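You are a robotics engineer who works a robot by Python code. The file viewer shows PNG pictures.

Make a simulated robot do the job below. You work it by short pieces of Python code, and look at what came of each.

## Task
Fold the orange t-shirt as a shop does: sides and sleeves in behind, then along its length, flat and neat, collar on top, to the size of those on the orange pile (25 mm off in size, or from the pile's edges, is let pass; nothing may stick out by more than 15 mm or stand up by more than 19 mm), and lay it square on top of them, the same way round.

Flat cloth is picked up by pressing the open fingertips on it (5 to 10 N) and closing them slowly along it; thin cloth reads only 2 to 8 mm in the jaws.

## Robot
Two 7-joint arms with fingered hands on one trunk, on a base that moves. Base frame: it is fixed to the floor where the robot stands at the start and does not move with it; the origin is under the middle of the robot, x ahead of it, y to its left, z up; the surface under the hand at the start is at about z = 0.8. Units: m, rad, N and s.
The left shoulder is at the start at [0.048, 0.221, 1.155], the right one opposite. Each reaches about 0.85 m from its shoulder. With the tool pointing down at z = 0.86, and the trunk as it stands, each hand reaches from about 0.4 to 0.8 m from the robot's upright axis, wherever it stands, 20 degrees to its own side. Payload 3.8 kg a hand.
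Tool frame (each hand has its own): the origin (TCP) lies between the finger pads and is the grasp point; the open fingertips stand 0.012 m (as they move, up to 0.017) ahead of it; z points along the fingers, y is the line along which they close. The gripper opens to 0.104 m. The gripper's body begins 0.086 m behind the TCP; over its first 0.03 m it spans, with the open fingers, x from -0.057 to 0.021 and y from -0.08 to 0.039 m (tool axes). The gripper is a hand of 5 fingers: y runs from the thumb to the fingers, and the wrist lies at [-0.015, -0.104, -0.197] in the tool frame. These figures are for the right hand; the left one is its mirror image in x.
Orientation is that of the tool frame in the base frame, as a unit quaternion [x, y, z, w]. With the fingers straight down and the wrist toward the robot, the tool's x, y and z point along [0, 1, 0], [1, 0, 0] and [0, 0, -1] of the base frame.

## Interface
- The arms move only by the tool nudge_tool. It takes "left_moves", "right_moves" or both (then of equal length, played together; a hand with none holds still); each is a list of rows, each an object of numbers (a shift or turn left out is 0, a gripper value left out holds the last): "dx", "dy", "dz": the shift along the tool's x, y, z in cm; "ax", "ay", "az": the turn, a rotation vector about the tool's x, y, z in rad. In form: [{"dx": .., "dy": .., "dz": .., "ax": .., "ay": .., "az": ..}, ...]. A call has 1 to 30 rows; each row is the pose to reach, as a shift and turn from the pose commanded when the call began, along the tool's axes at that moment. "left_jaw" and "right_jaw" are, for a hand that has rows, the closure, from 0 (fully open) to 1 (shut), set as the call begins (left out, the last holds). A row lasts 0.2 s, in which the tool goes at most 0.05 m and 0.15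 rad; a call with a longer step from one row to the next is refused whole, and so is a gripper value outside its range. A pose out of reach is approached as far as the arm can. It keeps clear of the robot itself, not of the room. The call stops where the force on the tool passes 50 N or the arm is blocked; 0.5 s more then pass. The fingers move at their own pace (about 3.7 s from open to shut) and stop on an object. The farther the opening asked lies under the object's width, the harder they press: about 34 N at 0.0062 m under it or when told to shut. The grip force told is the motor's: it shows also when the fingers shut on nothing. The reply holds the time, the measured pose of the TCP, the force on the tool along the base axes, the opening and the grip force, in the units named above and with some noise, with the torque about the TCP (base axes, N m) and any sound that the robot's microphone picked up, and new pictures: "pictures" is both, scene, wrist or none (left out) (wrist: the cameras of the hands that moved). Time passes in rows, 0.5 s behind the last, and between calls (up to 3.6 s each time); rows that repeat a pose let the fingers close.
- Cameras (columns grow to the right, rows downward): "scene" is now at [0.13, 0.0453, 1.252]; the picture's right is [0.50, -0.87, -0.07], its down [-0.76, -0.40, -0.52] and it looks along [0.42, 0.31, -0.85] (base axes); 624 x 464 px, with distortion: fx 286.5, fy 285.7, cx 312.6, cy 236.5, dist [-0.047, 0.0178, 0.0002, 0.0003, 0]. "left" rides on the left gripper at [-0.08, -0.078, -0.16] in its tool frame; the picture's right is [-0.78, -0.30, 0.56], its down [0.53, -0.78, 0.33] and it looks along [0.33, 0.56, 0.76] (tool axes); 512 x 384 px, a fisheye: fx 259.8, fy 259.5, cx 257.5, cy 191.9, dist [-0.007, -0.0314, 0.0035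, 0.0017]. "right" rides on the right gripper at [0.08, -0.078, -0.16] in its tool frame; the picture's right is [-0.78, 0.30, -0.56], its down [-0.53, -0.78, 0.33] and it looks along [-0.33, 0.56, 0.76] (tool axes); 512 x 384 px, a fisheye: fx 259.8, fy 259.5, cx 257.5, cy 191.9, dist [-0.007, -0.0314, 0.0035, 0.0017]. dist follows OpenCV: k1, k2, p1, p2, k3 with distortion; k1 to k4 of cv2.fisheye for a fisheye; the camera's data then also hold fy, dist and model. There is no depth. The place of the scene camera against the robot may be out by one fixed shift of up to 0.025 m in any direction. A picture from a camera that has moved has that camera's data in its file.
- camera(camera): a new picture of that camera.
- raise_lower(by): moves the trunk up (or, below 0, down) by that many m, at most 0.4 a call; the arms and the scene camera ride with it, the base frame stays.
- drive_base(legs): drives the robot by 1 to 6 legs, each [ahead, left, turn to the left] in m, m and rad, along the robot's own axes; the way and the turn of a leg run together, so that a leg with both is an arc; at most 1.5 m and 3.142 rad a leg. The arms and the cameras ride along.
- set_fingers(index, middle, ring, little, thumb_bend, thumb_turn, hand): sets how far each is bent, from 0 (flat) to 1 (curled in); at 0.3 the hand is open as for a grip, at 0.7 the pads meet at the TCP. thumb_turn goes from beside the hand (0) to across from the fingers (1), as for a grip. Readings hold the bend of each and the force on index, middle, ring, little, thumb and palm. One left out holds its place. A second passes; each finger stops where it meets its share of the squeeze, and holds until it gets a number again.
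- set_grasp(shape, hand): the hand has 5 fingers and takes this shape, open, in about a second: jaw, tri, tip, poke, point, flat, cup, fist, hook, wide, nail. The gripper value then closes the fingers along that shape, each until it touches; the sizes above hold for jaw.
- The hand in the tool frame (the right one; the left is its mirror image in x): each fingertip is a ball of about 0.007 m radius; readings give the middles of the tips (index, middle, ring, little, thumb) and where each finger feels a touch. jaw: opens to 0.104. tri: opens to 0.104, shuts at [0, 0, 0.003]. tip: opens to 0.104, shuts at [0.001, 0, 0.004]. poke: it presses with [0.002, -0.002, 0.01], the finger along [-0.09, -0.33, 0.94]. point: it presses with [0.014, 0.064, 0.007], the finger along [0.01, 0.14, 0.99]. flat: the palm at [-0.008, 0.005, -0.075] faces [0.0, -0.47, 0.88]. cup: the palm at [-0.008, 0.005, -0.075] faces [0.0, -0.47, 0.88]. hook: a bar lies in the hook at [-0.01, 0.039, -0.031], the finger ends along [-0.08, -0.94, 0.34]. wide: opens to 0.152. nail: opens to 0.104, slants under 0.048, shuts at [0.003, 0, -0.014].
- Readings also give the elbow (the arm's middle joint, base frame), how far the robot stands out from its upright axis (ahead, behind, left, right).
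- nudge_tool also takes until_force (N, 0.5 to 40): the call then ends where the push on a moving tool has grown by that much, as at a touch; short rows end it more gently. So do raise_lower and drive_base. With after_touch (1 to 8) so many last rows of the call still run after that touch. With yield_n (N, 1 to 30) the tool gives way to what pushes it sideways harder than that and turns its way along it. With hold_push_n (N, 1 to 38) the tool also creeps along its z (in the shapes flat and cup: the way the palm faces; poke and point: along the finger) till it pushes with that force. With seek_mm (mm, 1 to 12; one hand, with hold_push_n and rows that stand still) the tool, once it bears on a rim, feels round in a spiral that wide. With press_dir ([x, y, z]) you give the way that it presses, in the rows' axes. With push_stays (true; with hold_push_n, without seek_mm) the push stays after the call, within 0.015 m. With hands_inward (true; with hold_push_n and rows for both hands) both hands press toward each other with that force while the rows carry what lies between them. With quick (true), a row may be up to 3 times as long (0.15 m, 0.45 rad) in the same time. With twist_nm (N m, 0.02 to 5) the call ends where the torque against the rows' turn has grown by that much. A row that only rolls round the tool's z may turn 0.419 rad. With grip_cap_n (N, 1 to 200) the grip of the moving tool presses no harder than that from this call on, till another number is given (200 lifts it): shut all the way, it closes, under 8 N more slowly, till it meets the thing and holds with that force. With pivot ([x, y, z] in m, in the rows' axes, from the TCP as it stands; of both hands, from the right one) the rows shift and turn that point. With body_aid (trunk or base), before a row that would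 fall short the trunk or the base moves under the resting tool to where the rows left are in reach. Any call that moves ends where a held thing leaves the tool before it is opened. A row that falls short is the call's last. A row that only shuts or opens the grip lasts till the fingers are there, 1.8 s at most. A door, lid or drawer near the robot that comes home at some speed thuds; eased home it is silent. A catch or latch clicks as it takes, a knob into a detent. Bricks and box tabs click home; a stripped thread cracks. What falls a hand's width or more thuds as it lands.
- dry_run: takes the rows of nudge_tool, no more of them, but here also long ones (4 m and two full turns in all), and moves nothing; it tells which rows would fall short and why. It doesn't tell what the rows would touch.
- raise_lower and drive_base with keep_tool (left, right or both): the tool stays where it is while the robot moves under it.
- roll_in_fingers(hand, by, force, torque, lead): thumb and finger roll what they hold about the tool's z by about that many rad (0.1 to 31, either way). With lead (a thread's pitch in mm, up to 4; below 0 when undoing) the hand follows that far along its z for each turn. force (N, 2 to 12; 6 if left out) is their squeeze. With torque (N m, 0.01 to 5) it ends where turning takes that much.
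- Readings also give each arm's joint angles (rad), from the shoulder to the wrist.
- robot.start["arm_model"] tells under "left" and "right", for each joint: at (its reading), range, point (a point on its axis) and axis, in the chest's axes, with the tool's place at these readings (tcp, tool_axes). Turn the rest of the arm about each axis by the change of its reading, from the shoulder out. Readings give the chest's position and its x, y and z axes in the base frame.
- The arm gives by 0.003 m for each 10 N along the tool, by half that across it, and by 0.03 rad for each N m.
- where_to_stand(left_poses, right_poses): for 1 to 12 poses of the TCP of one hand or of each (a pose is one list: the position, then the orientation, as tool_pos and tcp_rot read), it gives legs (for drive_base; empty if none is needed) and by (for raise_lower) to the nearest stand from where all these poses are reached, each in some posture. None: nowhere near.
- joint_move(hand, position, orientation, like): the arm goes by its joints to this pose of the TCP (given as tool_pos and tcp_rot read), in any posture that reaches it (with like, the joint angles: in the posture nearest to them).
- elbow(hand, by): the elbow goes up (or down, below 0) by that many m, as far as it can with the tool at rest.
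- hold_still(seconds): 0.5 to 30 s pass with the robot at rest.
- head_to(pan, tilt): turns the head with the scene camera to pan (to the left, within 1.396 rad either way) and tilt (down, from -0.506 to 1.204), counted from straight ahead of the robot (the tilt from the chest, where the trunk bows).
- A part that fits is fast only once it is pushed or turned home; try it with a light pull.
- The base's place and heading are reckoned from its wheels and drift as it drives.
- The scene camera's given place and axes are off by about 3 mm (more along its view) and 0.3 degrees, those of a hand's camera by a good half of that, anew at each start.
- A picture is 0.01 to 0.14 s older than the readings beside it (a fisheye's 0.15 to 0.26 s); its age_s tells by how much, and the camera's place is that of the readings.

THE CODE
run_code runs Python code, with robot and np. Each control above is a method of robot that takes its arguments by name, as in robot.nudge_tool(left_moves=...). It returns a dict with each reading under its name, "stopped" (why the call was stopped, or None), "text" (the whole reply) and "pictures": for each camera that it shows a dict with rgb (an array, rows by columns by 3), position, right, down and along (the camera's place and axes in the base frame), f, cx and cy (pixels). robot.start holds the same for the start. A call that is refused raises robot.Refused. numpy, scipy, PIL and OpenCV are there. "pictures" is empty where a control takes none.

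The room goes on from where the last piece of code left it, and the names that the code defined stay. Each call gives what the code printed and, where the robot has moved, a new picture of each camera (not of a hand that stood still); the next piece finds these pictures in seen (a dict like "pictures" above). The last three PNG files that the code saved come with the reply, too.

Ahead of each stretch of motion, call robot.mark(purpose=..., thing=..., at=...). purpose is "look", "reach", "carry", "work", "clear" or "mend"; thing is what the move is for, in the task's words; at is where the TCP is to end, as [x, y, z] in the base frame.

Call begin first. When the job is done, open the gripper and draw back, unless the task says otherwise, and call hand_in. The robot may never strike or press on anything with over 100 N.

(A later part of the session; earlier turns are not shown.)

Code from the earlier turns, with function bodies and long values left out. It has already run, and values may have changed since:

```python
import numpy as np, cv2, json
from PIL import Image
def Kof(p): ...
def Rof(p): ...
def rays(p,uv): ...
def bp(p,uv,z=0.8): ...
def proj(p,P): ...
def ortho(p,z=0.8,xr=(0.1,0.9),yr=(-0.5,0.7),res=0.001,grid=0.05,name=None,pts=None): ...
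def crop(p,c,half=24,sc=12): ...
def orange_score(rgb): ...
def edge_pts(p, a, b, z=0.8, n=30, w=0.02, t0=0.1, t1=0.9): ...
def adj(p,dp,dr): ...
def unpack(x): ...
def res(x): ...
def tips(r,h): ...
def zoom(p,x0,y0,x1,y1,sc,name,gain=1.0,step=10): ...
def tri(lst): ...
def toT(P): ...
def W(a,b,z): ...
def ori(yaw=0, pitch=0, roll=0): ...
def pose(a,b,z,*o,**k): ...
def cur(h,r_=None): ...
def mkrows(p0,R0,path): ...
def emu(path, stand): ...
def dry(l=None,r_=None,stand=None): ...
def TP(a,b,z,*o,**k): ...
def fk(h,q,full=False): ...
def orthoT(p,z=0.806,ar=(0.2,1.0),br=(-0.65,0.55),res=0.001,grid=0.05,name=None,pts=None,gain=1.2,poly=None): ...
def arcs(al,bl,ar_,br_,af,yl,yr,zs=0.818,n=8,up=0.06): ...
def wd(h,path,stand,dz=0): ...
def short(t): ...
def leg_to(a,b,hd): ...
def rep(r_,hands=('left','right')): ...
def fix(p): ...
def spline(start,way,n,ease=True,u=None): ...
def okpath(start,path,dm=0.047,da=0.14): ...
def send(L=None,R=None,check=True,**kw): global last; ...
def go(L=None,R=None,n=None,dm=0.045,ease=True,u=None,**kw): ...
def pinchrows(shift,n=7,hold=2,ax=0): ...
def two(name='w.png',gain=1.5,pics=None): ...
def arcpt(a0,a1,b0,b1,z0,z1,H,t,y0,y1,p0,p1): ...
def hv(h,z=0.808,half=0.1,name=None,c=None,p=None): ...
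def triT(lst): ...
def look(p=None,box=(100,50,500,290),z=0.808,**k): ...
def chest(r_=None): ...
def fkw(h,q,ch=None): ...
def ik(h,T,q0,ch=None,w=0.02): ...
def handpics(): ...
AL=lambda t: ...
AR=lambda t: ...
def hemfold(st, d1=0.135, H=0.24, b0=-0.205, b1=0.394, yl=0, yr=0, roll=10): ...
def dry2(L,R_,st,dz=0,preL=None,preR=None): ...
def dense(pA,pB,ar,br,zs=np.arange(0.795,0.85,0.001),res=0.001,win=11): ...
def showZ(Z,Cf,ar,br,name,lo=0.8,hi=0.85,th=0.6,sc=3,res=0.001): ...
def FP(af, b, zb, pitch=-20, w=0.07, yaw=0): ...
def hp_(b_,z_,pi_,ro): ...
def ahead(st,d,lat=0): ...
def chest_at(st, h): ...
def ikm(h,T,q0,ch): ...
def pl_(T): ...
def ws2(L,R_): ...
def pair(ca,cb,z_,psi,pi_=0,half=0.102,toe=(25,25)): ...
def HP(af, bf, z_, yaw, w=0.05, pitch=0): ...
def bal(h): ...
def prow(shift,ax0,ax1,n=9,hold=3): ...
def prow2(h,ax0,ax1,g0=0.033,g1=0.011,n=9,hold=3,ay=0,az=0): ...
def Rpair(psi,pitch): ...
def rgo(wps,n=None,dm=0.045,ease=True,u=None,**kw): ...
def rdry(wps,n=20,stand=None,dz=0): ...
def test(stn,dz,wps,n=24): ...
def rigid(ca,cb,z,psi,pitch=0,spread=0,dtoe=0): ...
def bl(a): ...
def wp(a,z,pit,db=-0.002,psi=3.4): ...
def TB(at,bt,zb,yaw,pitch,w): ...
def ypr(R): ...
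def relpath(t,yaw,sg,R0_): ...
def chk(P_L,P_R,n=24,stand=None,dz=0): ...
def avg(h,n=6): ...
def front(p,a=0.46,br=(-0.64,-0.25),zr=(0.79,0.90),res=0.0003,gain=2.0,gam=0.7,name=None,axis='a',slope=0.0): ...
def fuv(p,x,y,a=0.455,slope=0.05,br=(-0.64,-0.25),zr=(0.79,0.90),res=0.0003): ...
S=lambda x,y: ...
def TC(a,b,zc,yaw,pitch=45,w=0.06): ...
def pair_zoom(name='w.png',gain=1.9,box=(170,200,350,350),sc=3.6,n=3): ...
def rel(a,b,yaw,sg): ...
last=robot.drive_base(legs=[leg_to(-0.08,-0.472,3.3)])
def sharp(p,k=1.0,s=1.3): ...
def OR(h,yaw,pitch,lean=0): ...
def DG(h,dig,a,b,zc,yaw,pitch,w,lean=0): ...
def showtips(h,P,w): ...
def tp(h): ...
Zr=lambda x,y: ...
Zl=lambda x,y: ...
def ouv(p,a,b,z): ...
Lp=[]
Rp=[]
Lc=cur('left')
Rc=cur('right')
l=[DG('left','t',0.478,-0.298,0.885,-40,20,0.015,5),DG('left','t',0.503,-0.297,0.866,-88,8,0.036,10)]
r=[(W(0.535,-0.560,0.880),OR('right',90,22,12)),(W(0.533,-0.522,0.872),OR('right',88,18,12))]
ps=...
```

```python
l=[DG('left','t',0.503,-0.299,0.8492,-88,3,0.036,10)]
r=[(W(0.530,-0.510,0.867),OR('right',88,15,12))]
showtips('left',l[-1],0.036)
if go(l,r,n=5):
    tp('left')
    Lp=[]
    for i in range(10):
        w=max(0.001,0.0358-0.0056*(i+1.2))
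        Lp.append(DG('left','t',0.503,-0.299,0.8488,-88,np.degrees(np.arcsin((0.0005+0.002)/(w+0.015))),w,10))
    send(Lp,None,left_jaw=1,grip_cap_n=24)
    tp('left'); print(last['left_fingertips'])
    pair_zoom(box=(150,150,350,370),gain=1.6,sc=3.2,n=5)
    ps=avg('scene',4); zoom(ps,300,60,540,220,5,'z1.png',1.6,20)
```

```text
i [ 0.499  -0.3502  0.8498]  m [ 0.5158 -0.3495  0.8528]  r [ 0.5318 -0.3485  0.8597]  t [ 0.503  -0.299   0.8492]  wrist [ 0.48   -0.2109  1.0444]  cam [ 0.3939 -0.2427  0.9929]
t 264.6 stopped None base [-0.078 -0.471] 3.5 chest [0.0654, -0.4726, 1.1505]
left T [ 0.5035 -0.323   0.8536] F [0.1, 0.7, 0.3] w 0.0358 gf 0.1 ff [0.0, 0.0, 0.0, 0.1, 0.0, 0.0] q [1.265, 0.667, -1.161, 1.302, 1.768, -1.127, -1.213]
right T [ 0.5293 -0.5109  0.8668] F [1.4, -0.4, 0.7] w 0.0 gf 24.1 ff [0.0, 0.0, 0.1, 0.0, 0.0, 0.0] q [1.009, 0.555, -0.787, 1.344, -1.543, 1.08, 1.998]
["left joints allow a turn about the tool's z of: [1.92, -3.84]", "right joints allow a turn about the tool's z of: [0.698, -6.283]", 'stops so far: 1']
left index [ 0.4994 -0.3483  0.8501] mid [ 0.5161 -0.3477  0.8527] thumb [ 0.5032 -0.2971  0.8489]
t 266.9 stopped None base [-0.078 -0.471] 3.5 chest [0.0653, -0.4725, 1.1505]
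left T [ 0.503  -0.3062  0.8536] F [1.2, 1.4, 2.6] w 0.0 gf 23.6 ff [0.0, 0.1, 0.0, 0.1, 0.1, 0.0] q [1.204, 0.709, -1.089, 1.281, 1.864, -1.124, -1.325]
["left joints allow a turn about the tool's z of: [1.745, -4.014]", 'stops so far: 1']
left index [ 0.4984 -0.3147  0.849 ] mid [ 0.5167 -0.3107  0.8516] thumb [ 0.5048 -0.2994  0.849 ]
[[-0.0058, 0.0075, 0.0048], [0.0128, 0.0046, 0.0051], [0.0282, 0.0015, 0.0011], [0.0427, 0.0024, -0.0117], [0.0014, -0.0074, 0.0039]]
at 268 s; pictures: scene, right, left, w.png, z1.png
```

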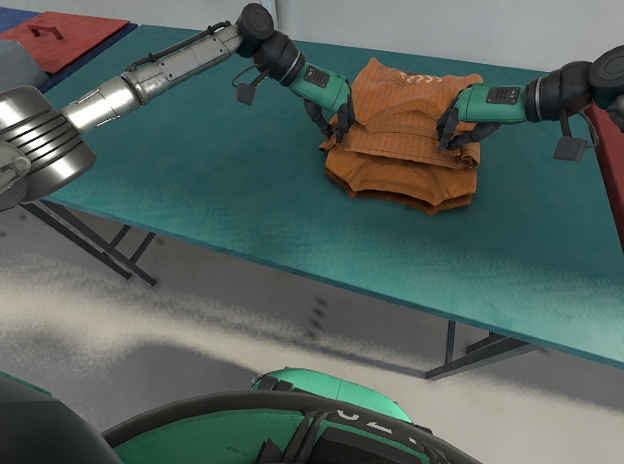

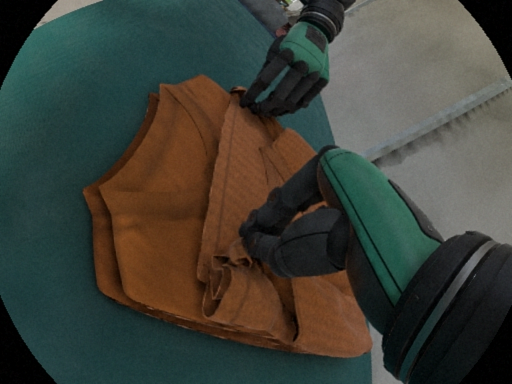

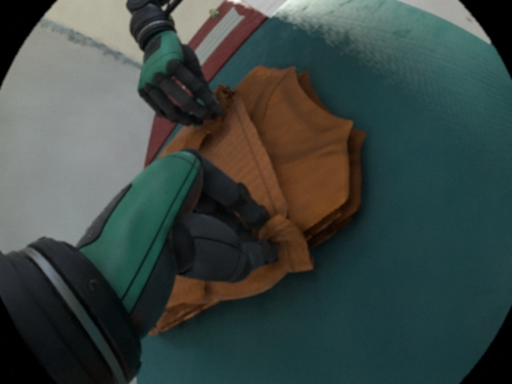

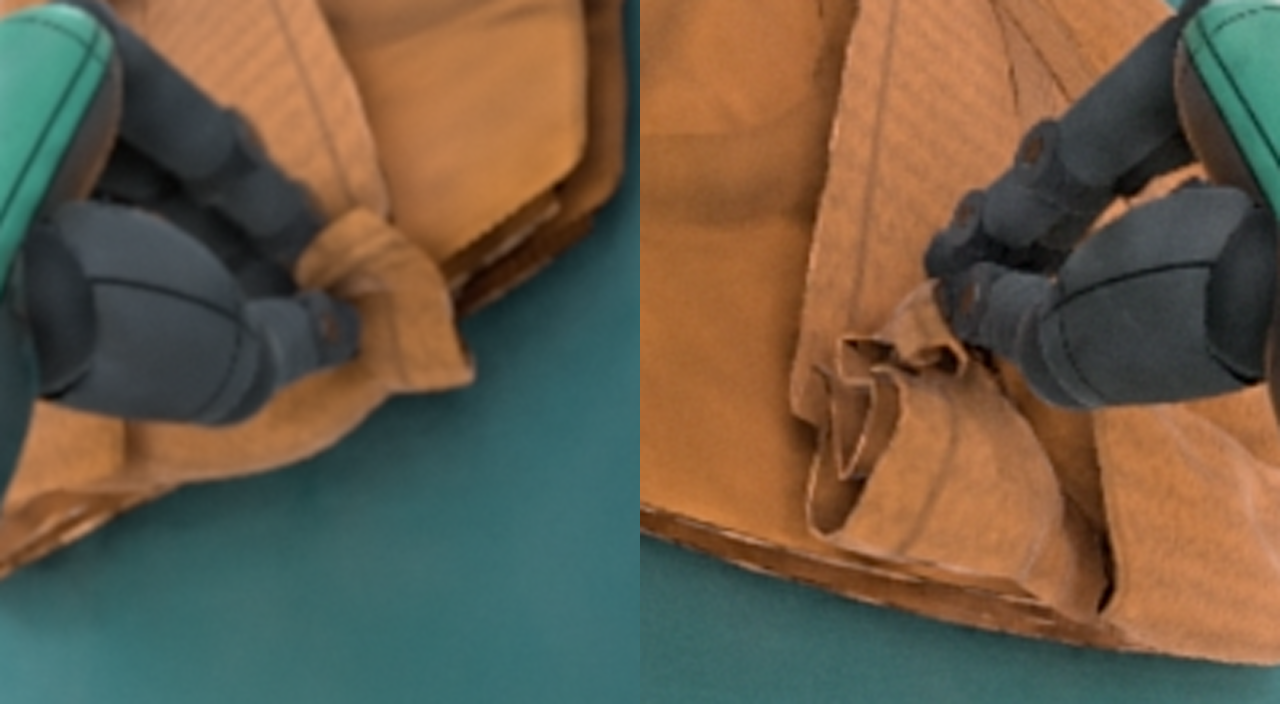

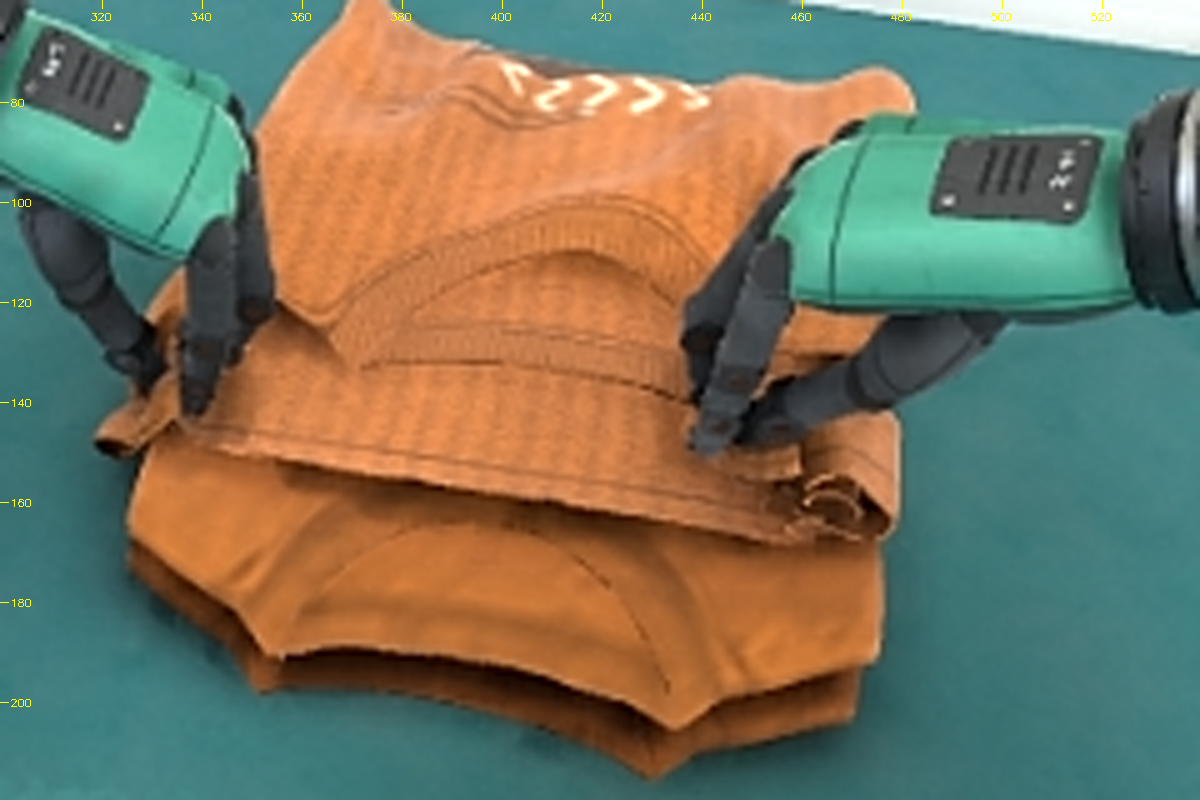

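```python
Lc=cur('left')
go([(W(0.504,-0.318,0.870),OR('left',-88,10,10)),(W(0.505,-0.362,0.868),OR('left',-88,10,10))],None,n=7)
pair_zoom(box=(150,150,350,370),gain=1.6,sc=3.2,n=5)
ps=avg('scene',4); zoom(ps,300,60,540,220,5,'z1.png',1.6,20)
orthoT(fix(ps),z=0.848,ar=(0.42,0.66),br=(-0.66,-0.24),res=0.0004,grid=0.02,name='o2.png',gain=1.6)
```

```text
t 273.0 stopped None base [-0.078 -0.471] 3.5 chest [0.0656, -0.4726, 1.1503]
left T [ 0.505  -0.363   0.8674] F [0.2, 0.6, -0.6] w 0.0 gf 23.6 ff [0.0, 0.0, 0.1, 0.1, 0.0, 0.1] q [1.241, 0.625, -1.122, 1.299, 1.843, -1.08, -1.227]
["left joints allow a turn about the tool's z of: [1.92, -3.84]", 'stops so far: 1']
at 273 s; pictures: scene, left, w.png, z1.png, o2.png
```

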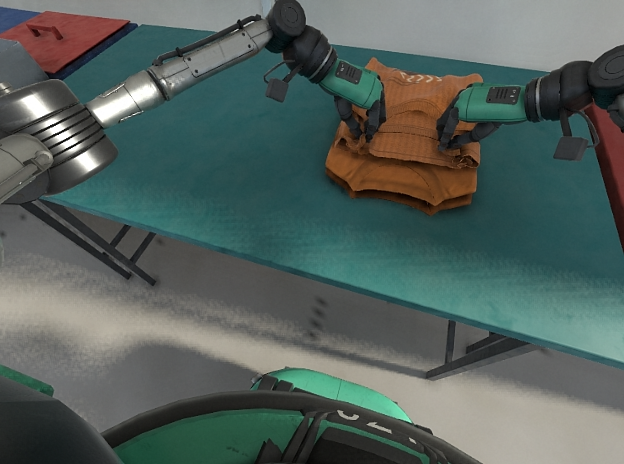

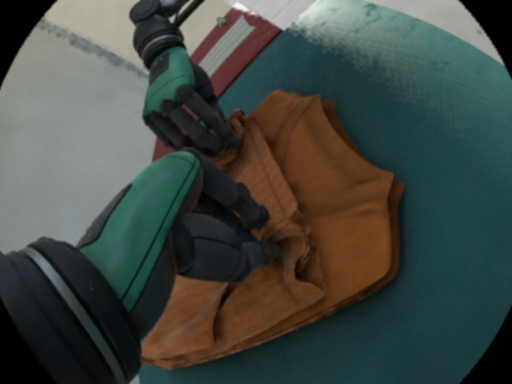

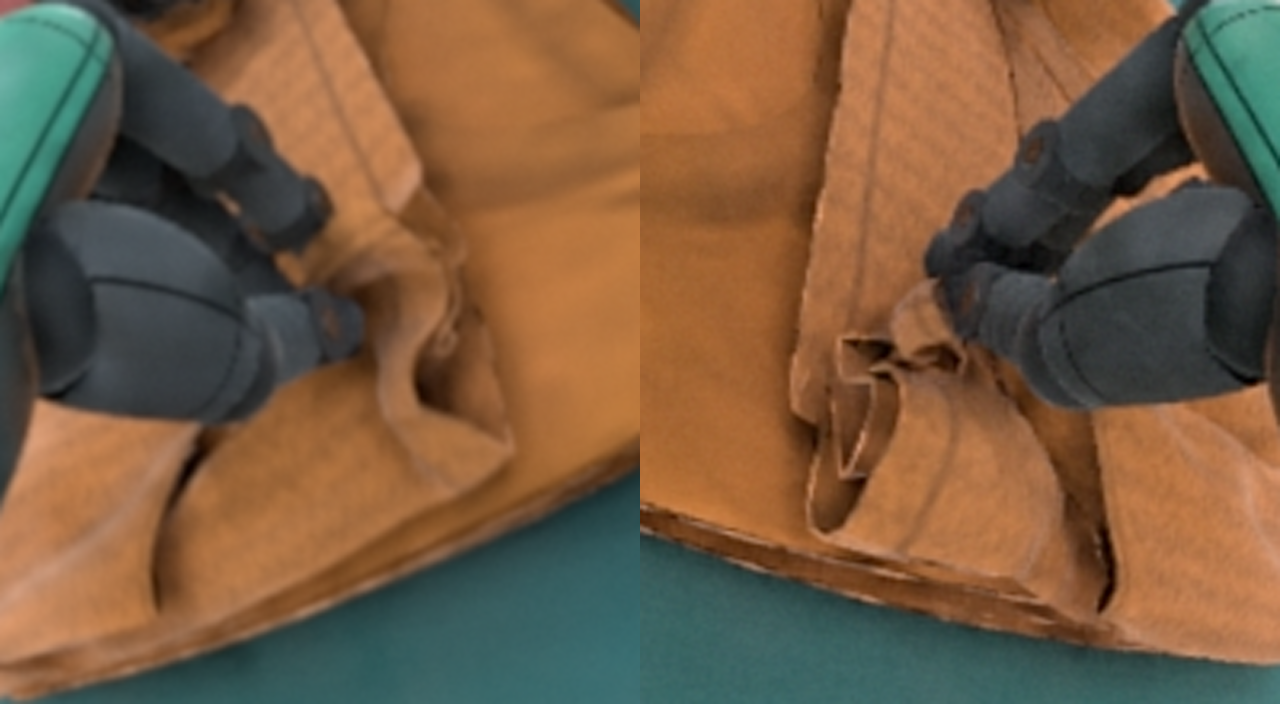

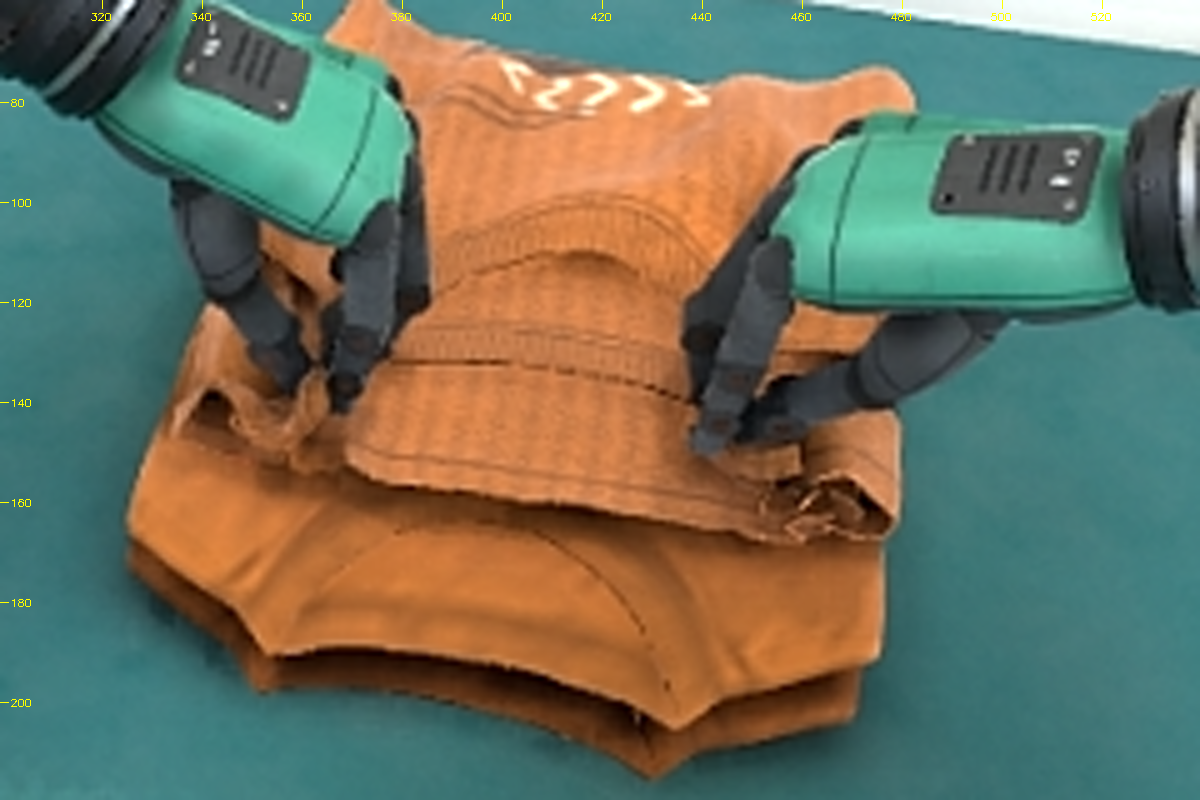

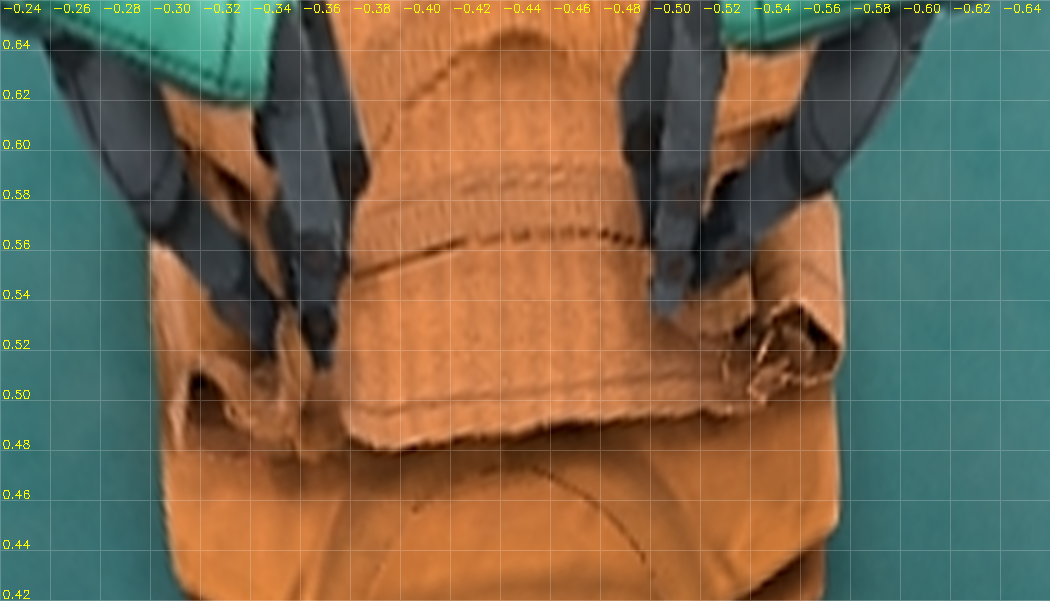

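```python
robot.mark(purpose='work',thing='orange t-shirt: draw the under half toward the collar end',at=list(map(float,W(0.478,-0.361,0.864))))
go([(W(0.478,-0.361,0.864),OR('left',-88,10,10))],[(W(0.497,-0.509,0.864),OR('right',88,15,12))],n=6)
pair_zoom(box=(150,150,350,370),gain=1.6,sc=3.2,n=5)
ps=avg('scene',4); zoom(ps,300,50,540,220,5,'z1.png',1.6,20)
orthoT(fix(ps),z=0.848,ar=(0.40,0.66),br=(-0.66,-0.24),res=0.0004,grid=0.02,name='o2.png',gain=1.6)
```

```text
t 274.6 stopped None base [-0.078 -0.471] 3.5 chest [0.0654, -0.4726, 1.1503]
left T [ 0.4778 -0.3608  0.8637] F [0.6, 0.5, -0.5] w 0.0 gf 24.3 ff [0.1, 0.0, 0.0, 0.0, 0.1, 0.0] q [1.192, 0.712, -1.119, 1.454, 1.819, -1.035, -1.161]
right T [ 0.4975 -0.5083  0.864 ] F [1.5, -0.2, 0.5] w 0.0 gf 23.9 ff [0.0, 0.1, 0.0, 0.0, 0.1, 0.0] q [0.941, 0.634, -0.794, 1.518, -1.574, 1.038, 2.087]
["left joints allow a turn about the tool's z of: [2.094, -3.665]", "right joints allow a turn about the tool's z of: [1.047, -6.283]", 'stops so far: 1']
at 275 s; pictures: scene, right, left, w.png, z1.png, o2.png
```

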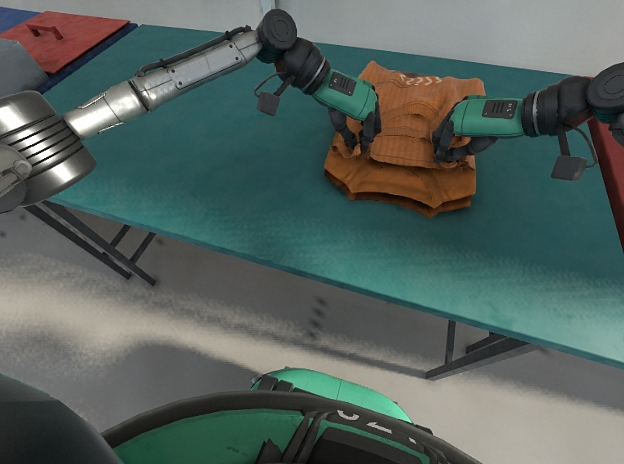

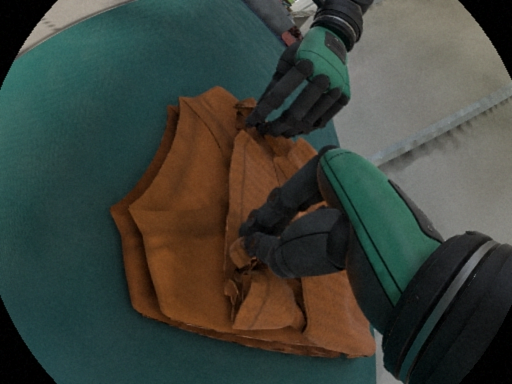

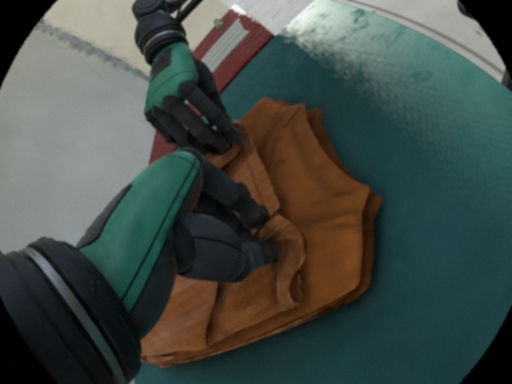

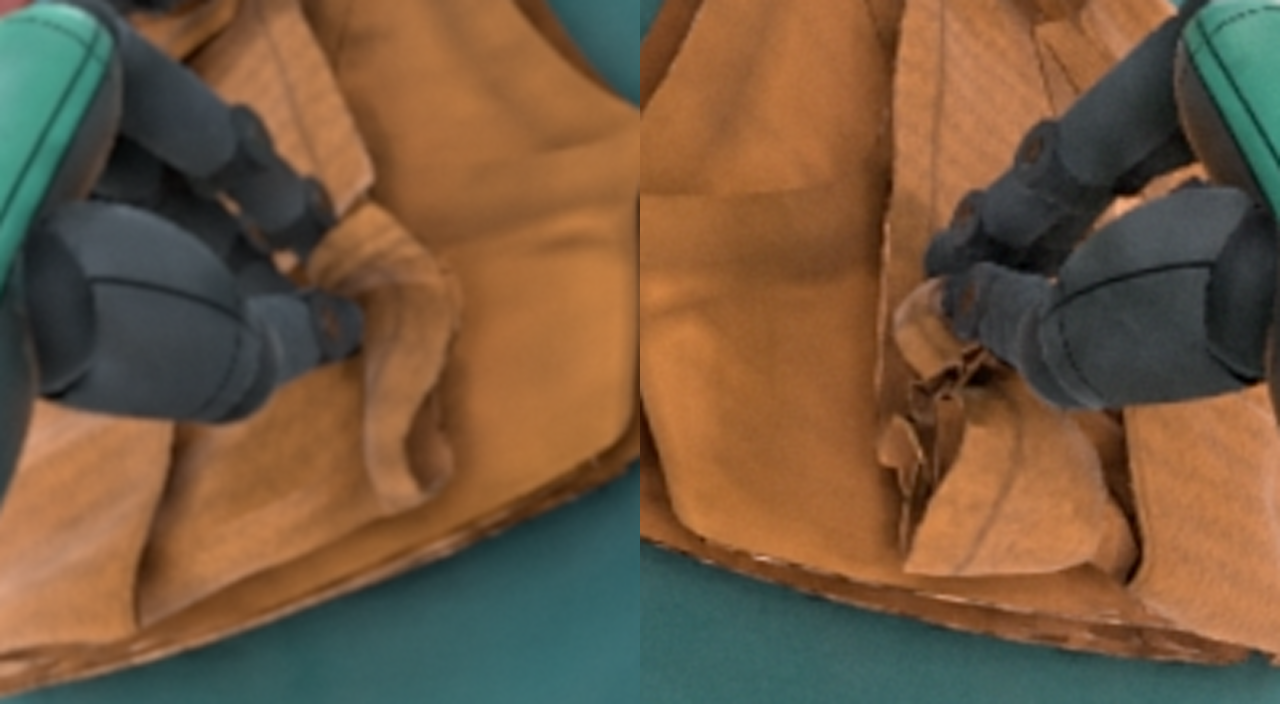

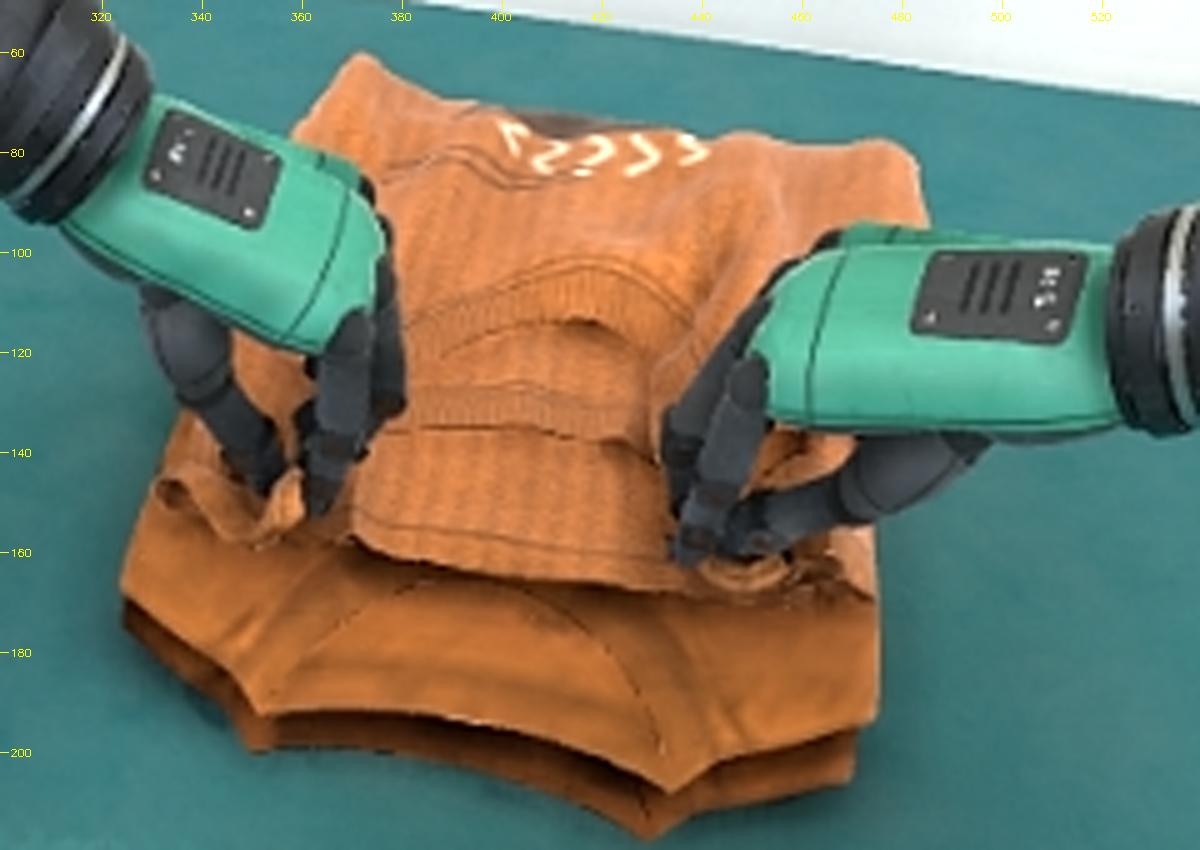

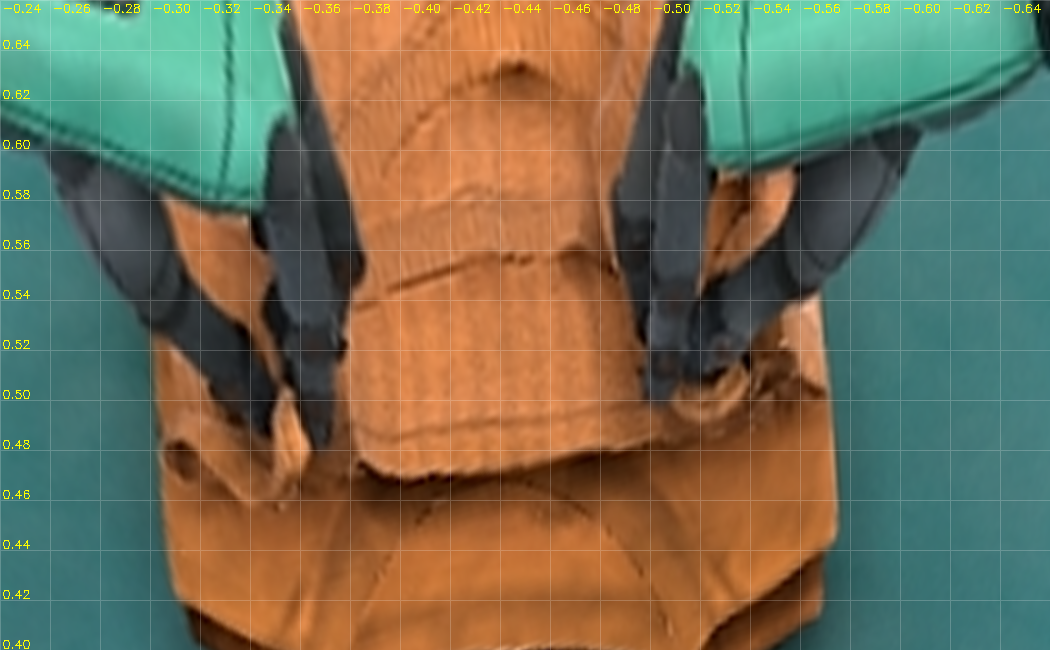

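```python
robot.mark(purpose='clear',thing='orange t-shirt: let go of the hem flaps',at=list(map(float,W(0.49,-0.35,0.93))))
go([(W(0.488,-0.361,0.862),OR('left',-88,14,10))],[(W(0.508,-0.512,0.862),OR('right',88,16,12))],n=3)
tp('left'); tp('right')
Lp=[DG('left','t',0.488,-0.355,0.859,-88,16,min(0.02,0.0056*(i+0.5)),8) for i in range(4)]
Rp=[DG('right','t',0.509,-0.518,0.859,88,17,min(0.02,0.0056*(i+0.5)),8) for i in range(4)]
for b,z in ((-0.364,0.859),(-0.376,0.859),(-0.386,0.860),(-0.388,0.870),(-0.380,0.89),(-0.365,0.91),(-0.348,0.922),(-0.335,0.926),(-0.33,0.927),(-0.33,0.927),(-0.33,0.927),(-0.33,0.927),(-0.33,0.927)):
    Lp.append(DG('left','t',0.486,b,z,-88,16,0.02,8))
for a,b,z in ((0.508,-0.518,0.859),(0.507,-0.518,0.859),(0.506,-0.517,0.859),(0.505,-0.515,0.859),(0.505,-0.509,0.859),(0.505,-0.499,0.859),(0.505,-0.488,0.859),(0.505,-0.482,0.864),(0.505,-0.487,0.88),(0.505,-0.505,0.90),(0.505,-0.53,0.917),(0.505,-0.55,0.925),(0.505,-0.558,0.927)):
    Rp.append(DG('right','t',a,b,z,88,17,0.02,8))
print(np.round([np.linalg.norm(a[0]-b[0]) for a,b in zip(Lp,Rp)],3))
send(Lp,Rp,left_jaw=0.81,right_jaw=0.81)
pl=avg('left',5); pr=avg('right',5); ps=avg('scene',5); fs=fix(ps)
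zoom(ps,300,50,540,220,5,'z1.png',1.6,20)
A=orthoT(pl,z=0.85,ar=(0.42,0.64),br=(-0.50,-0.28),res=0.00036,grid=0.02,gain=1.6)
B=orthoT(pr,z=0.85,ar=(0.42,0.64),br=(-0.61,-0.39),res=0.00036,grid=0.02,gain=1.6)
Image.fromarray(np.hstack([A[:610,:610],B[:610,:610]])).save('o1.png')
```

```text
t 276.3 stopped None base [-0.078 -0.471] 3.5 chest [0.0652, -0.4725, 1.1503]
left T [ 0.4875 -0.3611  0.8622] F [0.0, 0.5, -0.4] w 0.0 gf 24.5 ff [0.0, 0.1, 0.1, 0.1, 0.0, 0.0] q [1.164, 0.686, -1.079, 1.384, 1.881, -1.037, -1.251]
right T [ 0.5071 -0.5121  0.8627] F [-0.1, -0.3, 1.2] w 0.0 gf 23.9 ff [0.0, 0.0, 0.0, 0.0, 0.1, 0.0] q [0.946, 0.614, -0.778, 1.456, -1.532, 1.049, 2.023]
["left joints allow a turn about the tool's z of: [1.92, -3.84]", "right joints allow a turn about the tool's z of: [1.047, -6.283]", 'stops so far: 1']
left index [ 0.4829 -0.3699  0.8584] mid [ 0.5011 -0.3658  0.8606] thumb [ 0.4893 -0.3547  0.8569]
right index [ 0.5014 -0.5065  0.8567] mid [ 0.5147 -0.513   0.8624] thumb [ 0.5079 -0.5147  0.8599]
[0.149 0.144 0.138 0.133 0.124 0.112 0.101 0.098 0.104 0.116 0.126 0.132 0.135 0.147 0.169 0.189 0.197]
t 280.0 stopped None base [-0.078 -0.471] 3.5 chest [0.0653, -0.4725, 1.1507]
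left T [ 0.4861 -0.3461  0.9346] F [0.1, 0.0, -0.8] w 0.0226 gf 0.1 ff [0.0, 0.1, 0.1, 0.0, 0.0, 0.1] q [1.25, 0.726, -1.018, 1.408, 1.948, -1.161, -1.169]
right T [ 0.5059 -0.5423  0.9346] F [0.3, -0.3, -0.1] w 0.021 gf 0.0 ff [0.0, 0.0, 0.0, 0.0, 0.1, 0.0] q [1.038, 0.66, -0.7, 1.466, -1.445, 1.225, 2.103]
["left joints allow a turn about the tool's z of: [1.92, -3.665]", "right joints allow a turn about the tool's z of: [0.698, -5.411]", 'stops so far: 1']
at 280 s; pictures: scene, right, left, z1.png, o1.png
```

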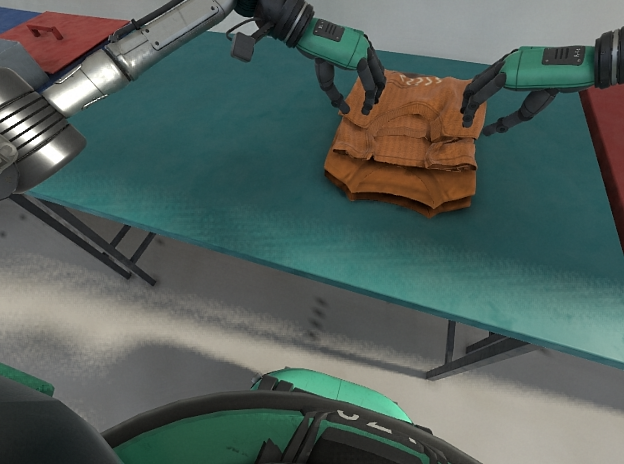

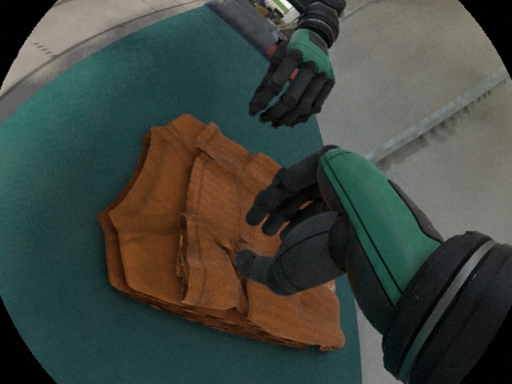

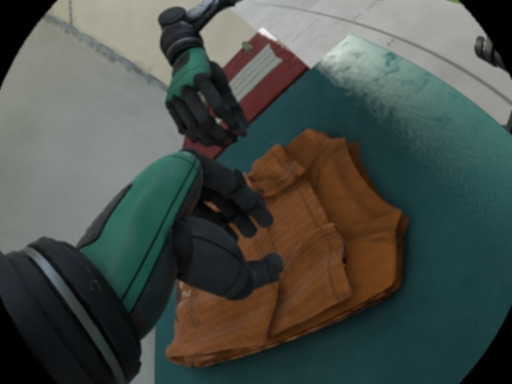

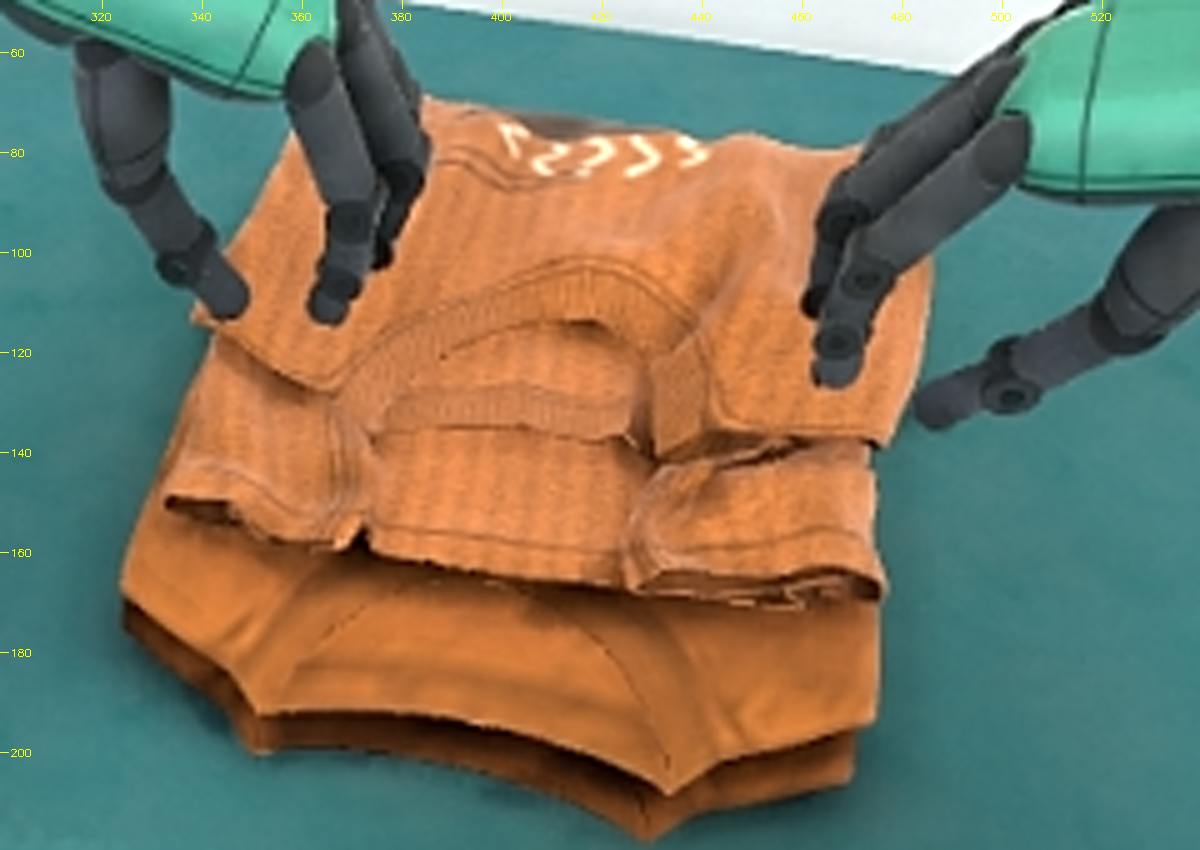

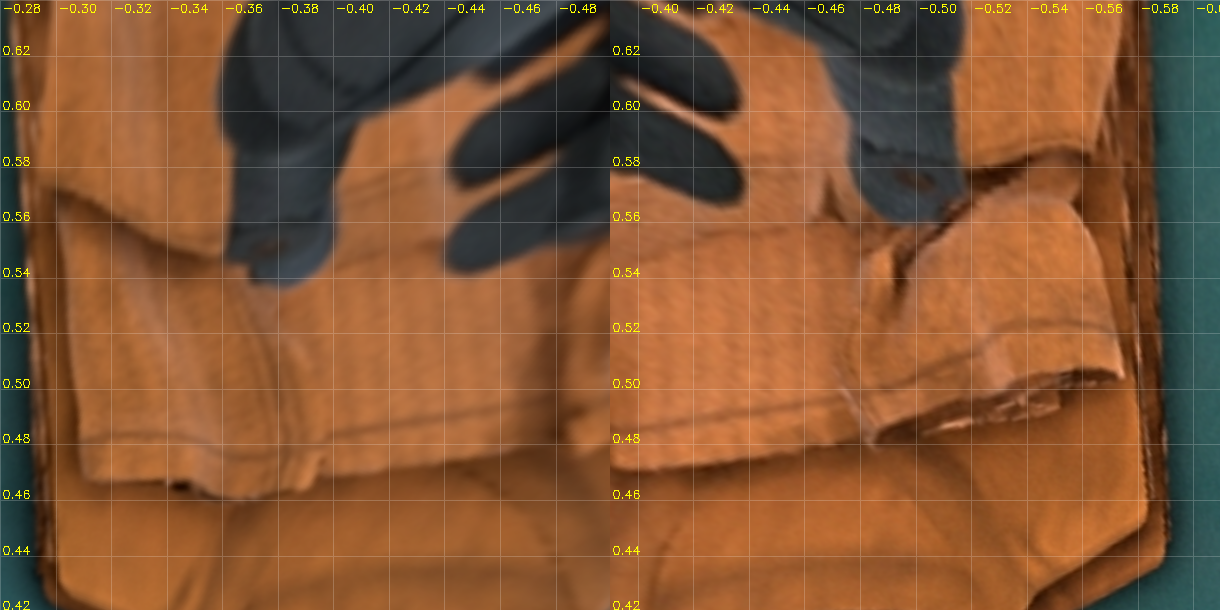

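```python
robot.mark(purpose='reach',thing='orange t-shirt: shoulder corners of the front half',at=list(map(float,TC(0.585,-0.30,0.862,-45,45,0.045)[0])))
l=[TC(0.535,-0.275,0.905,-65,33,0.035),TC(0.572,-0.268,0.853,-45,45,0.045)]; r=[TC(0.55,-0.60,0.905,68,33,0.035),TC(0.586,-0.598,0.853,51,45,0.045)]
go(l,r,n=10,left_jaw=0.565,right_jaw=0.565)
pl=avg('left',6); pr=avg('right',6); ps=avg('scene',5); fs=fix(ps)
for p in (pl,pr): print(toT(p['position']),p['position'][2])
zoom(ps,300,50,540,220,5,'z1.png',1.6,20)
pair_zoom(box=(110,190,310,380),gain=1.6,sc=3.2,n=5)
orthoT(fs,z=0.86,ar=(0.38,0.86),br=(-0.64,-0.24),res=0.0005,grid=0.02,name='o2.png',gain=1.6)
```

```text
t 282.8 stopped None base [-0.078 -0.471] 3.5 chest [0.0652, -0.4726, 1.1503]
left T [ 0.5857 -0.2814  0.877 ] F [0.4, 0.3, -0.8] w 0.0454 gf 0.0 ff [0.0, 0.0, 0.1, 0.0, 0.0, 0.0] q [0.838, 0.677, -0.714, 1.232, 2.271, -0.579, -1.431]
right T [ 0.5975 -0.5828  0.8759] F [0.4, -0.4, 0.0] w 0.0444 gf 0.1 ff [0.0, 0.0, 0.0, 0.1, 0.0, 0.0] q [0.688, 0.546, -0.419, 1.293, -1.248, 0.674, 1.892]
["left joints allow a turn about the tool's z of: [1.222, -0.524]", "right joints allow a turn about the tool's z of: [0.349, -1.571]", 'stops so far: 1']
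[ 0.4102 -0.2175] 0.9356
[ 0.4289 -0.661 ] 0.9358
at 283 s; pictures: scene, right, left, z1.png, w.png, o2.png
```

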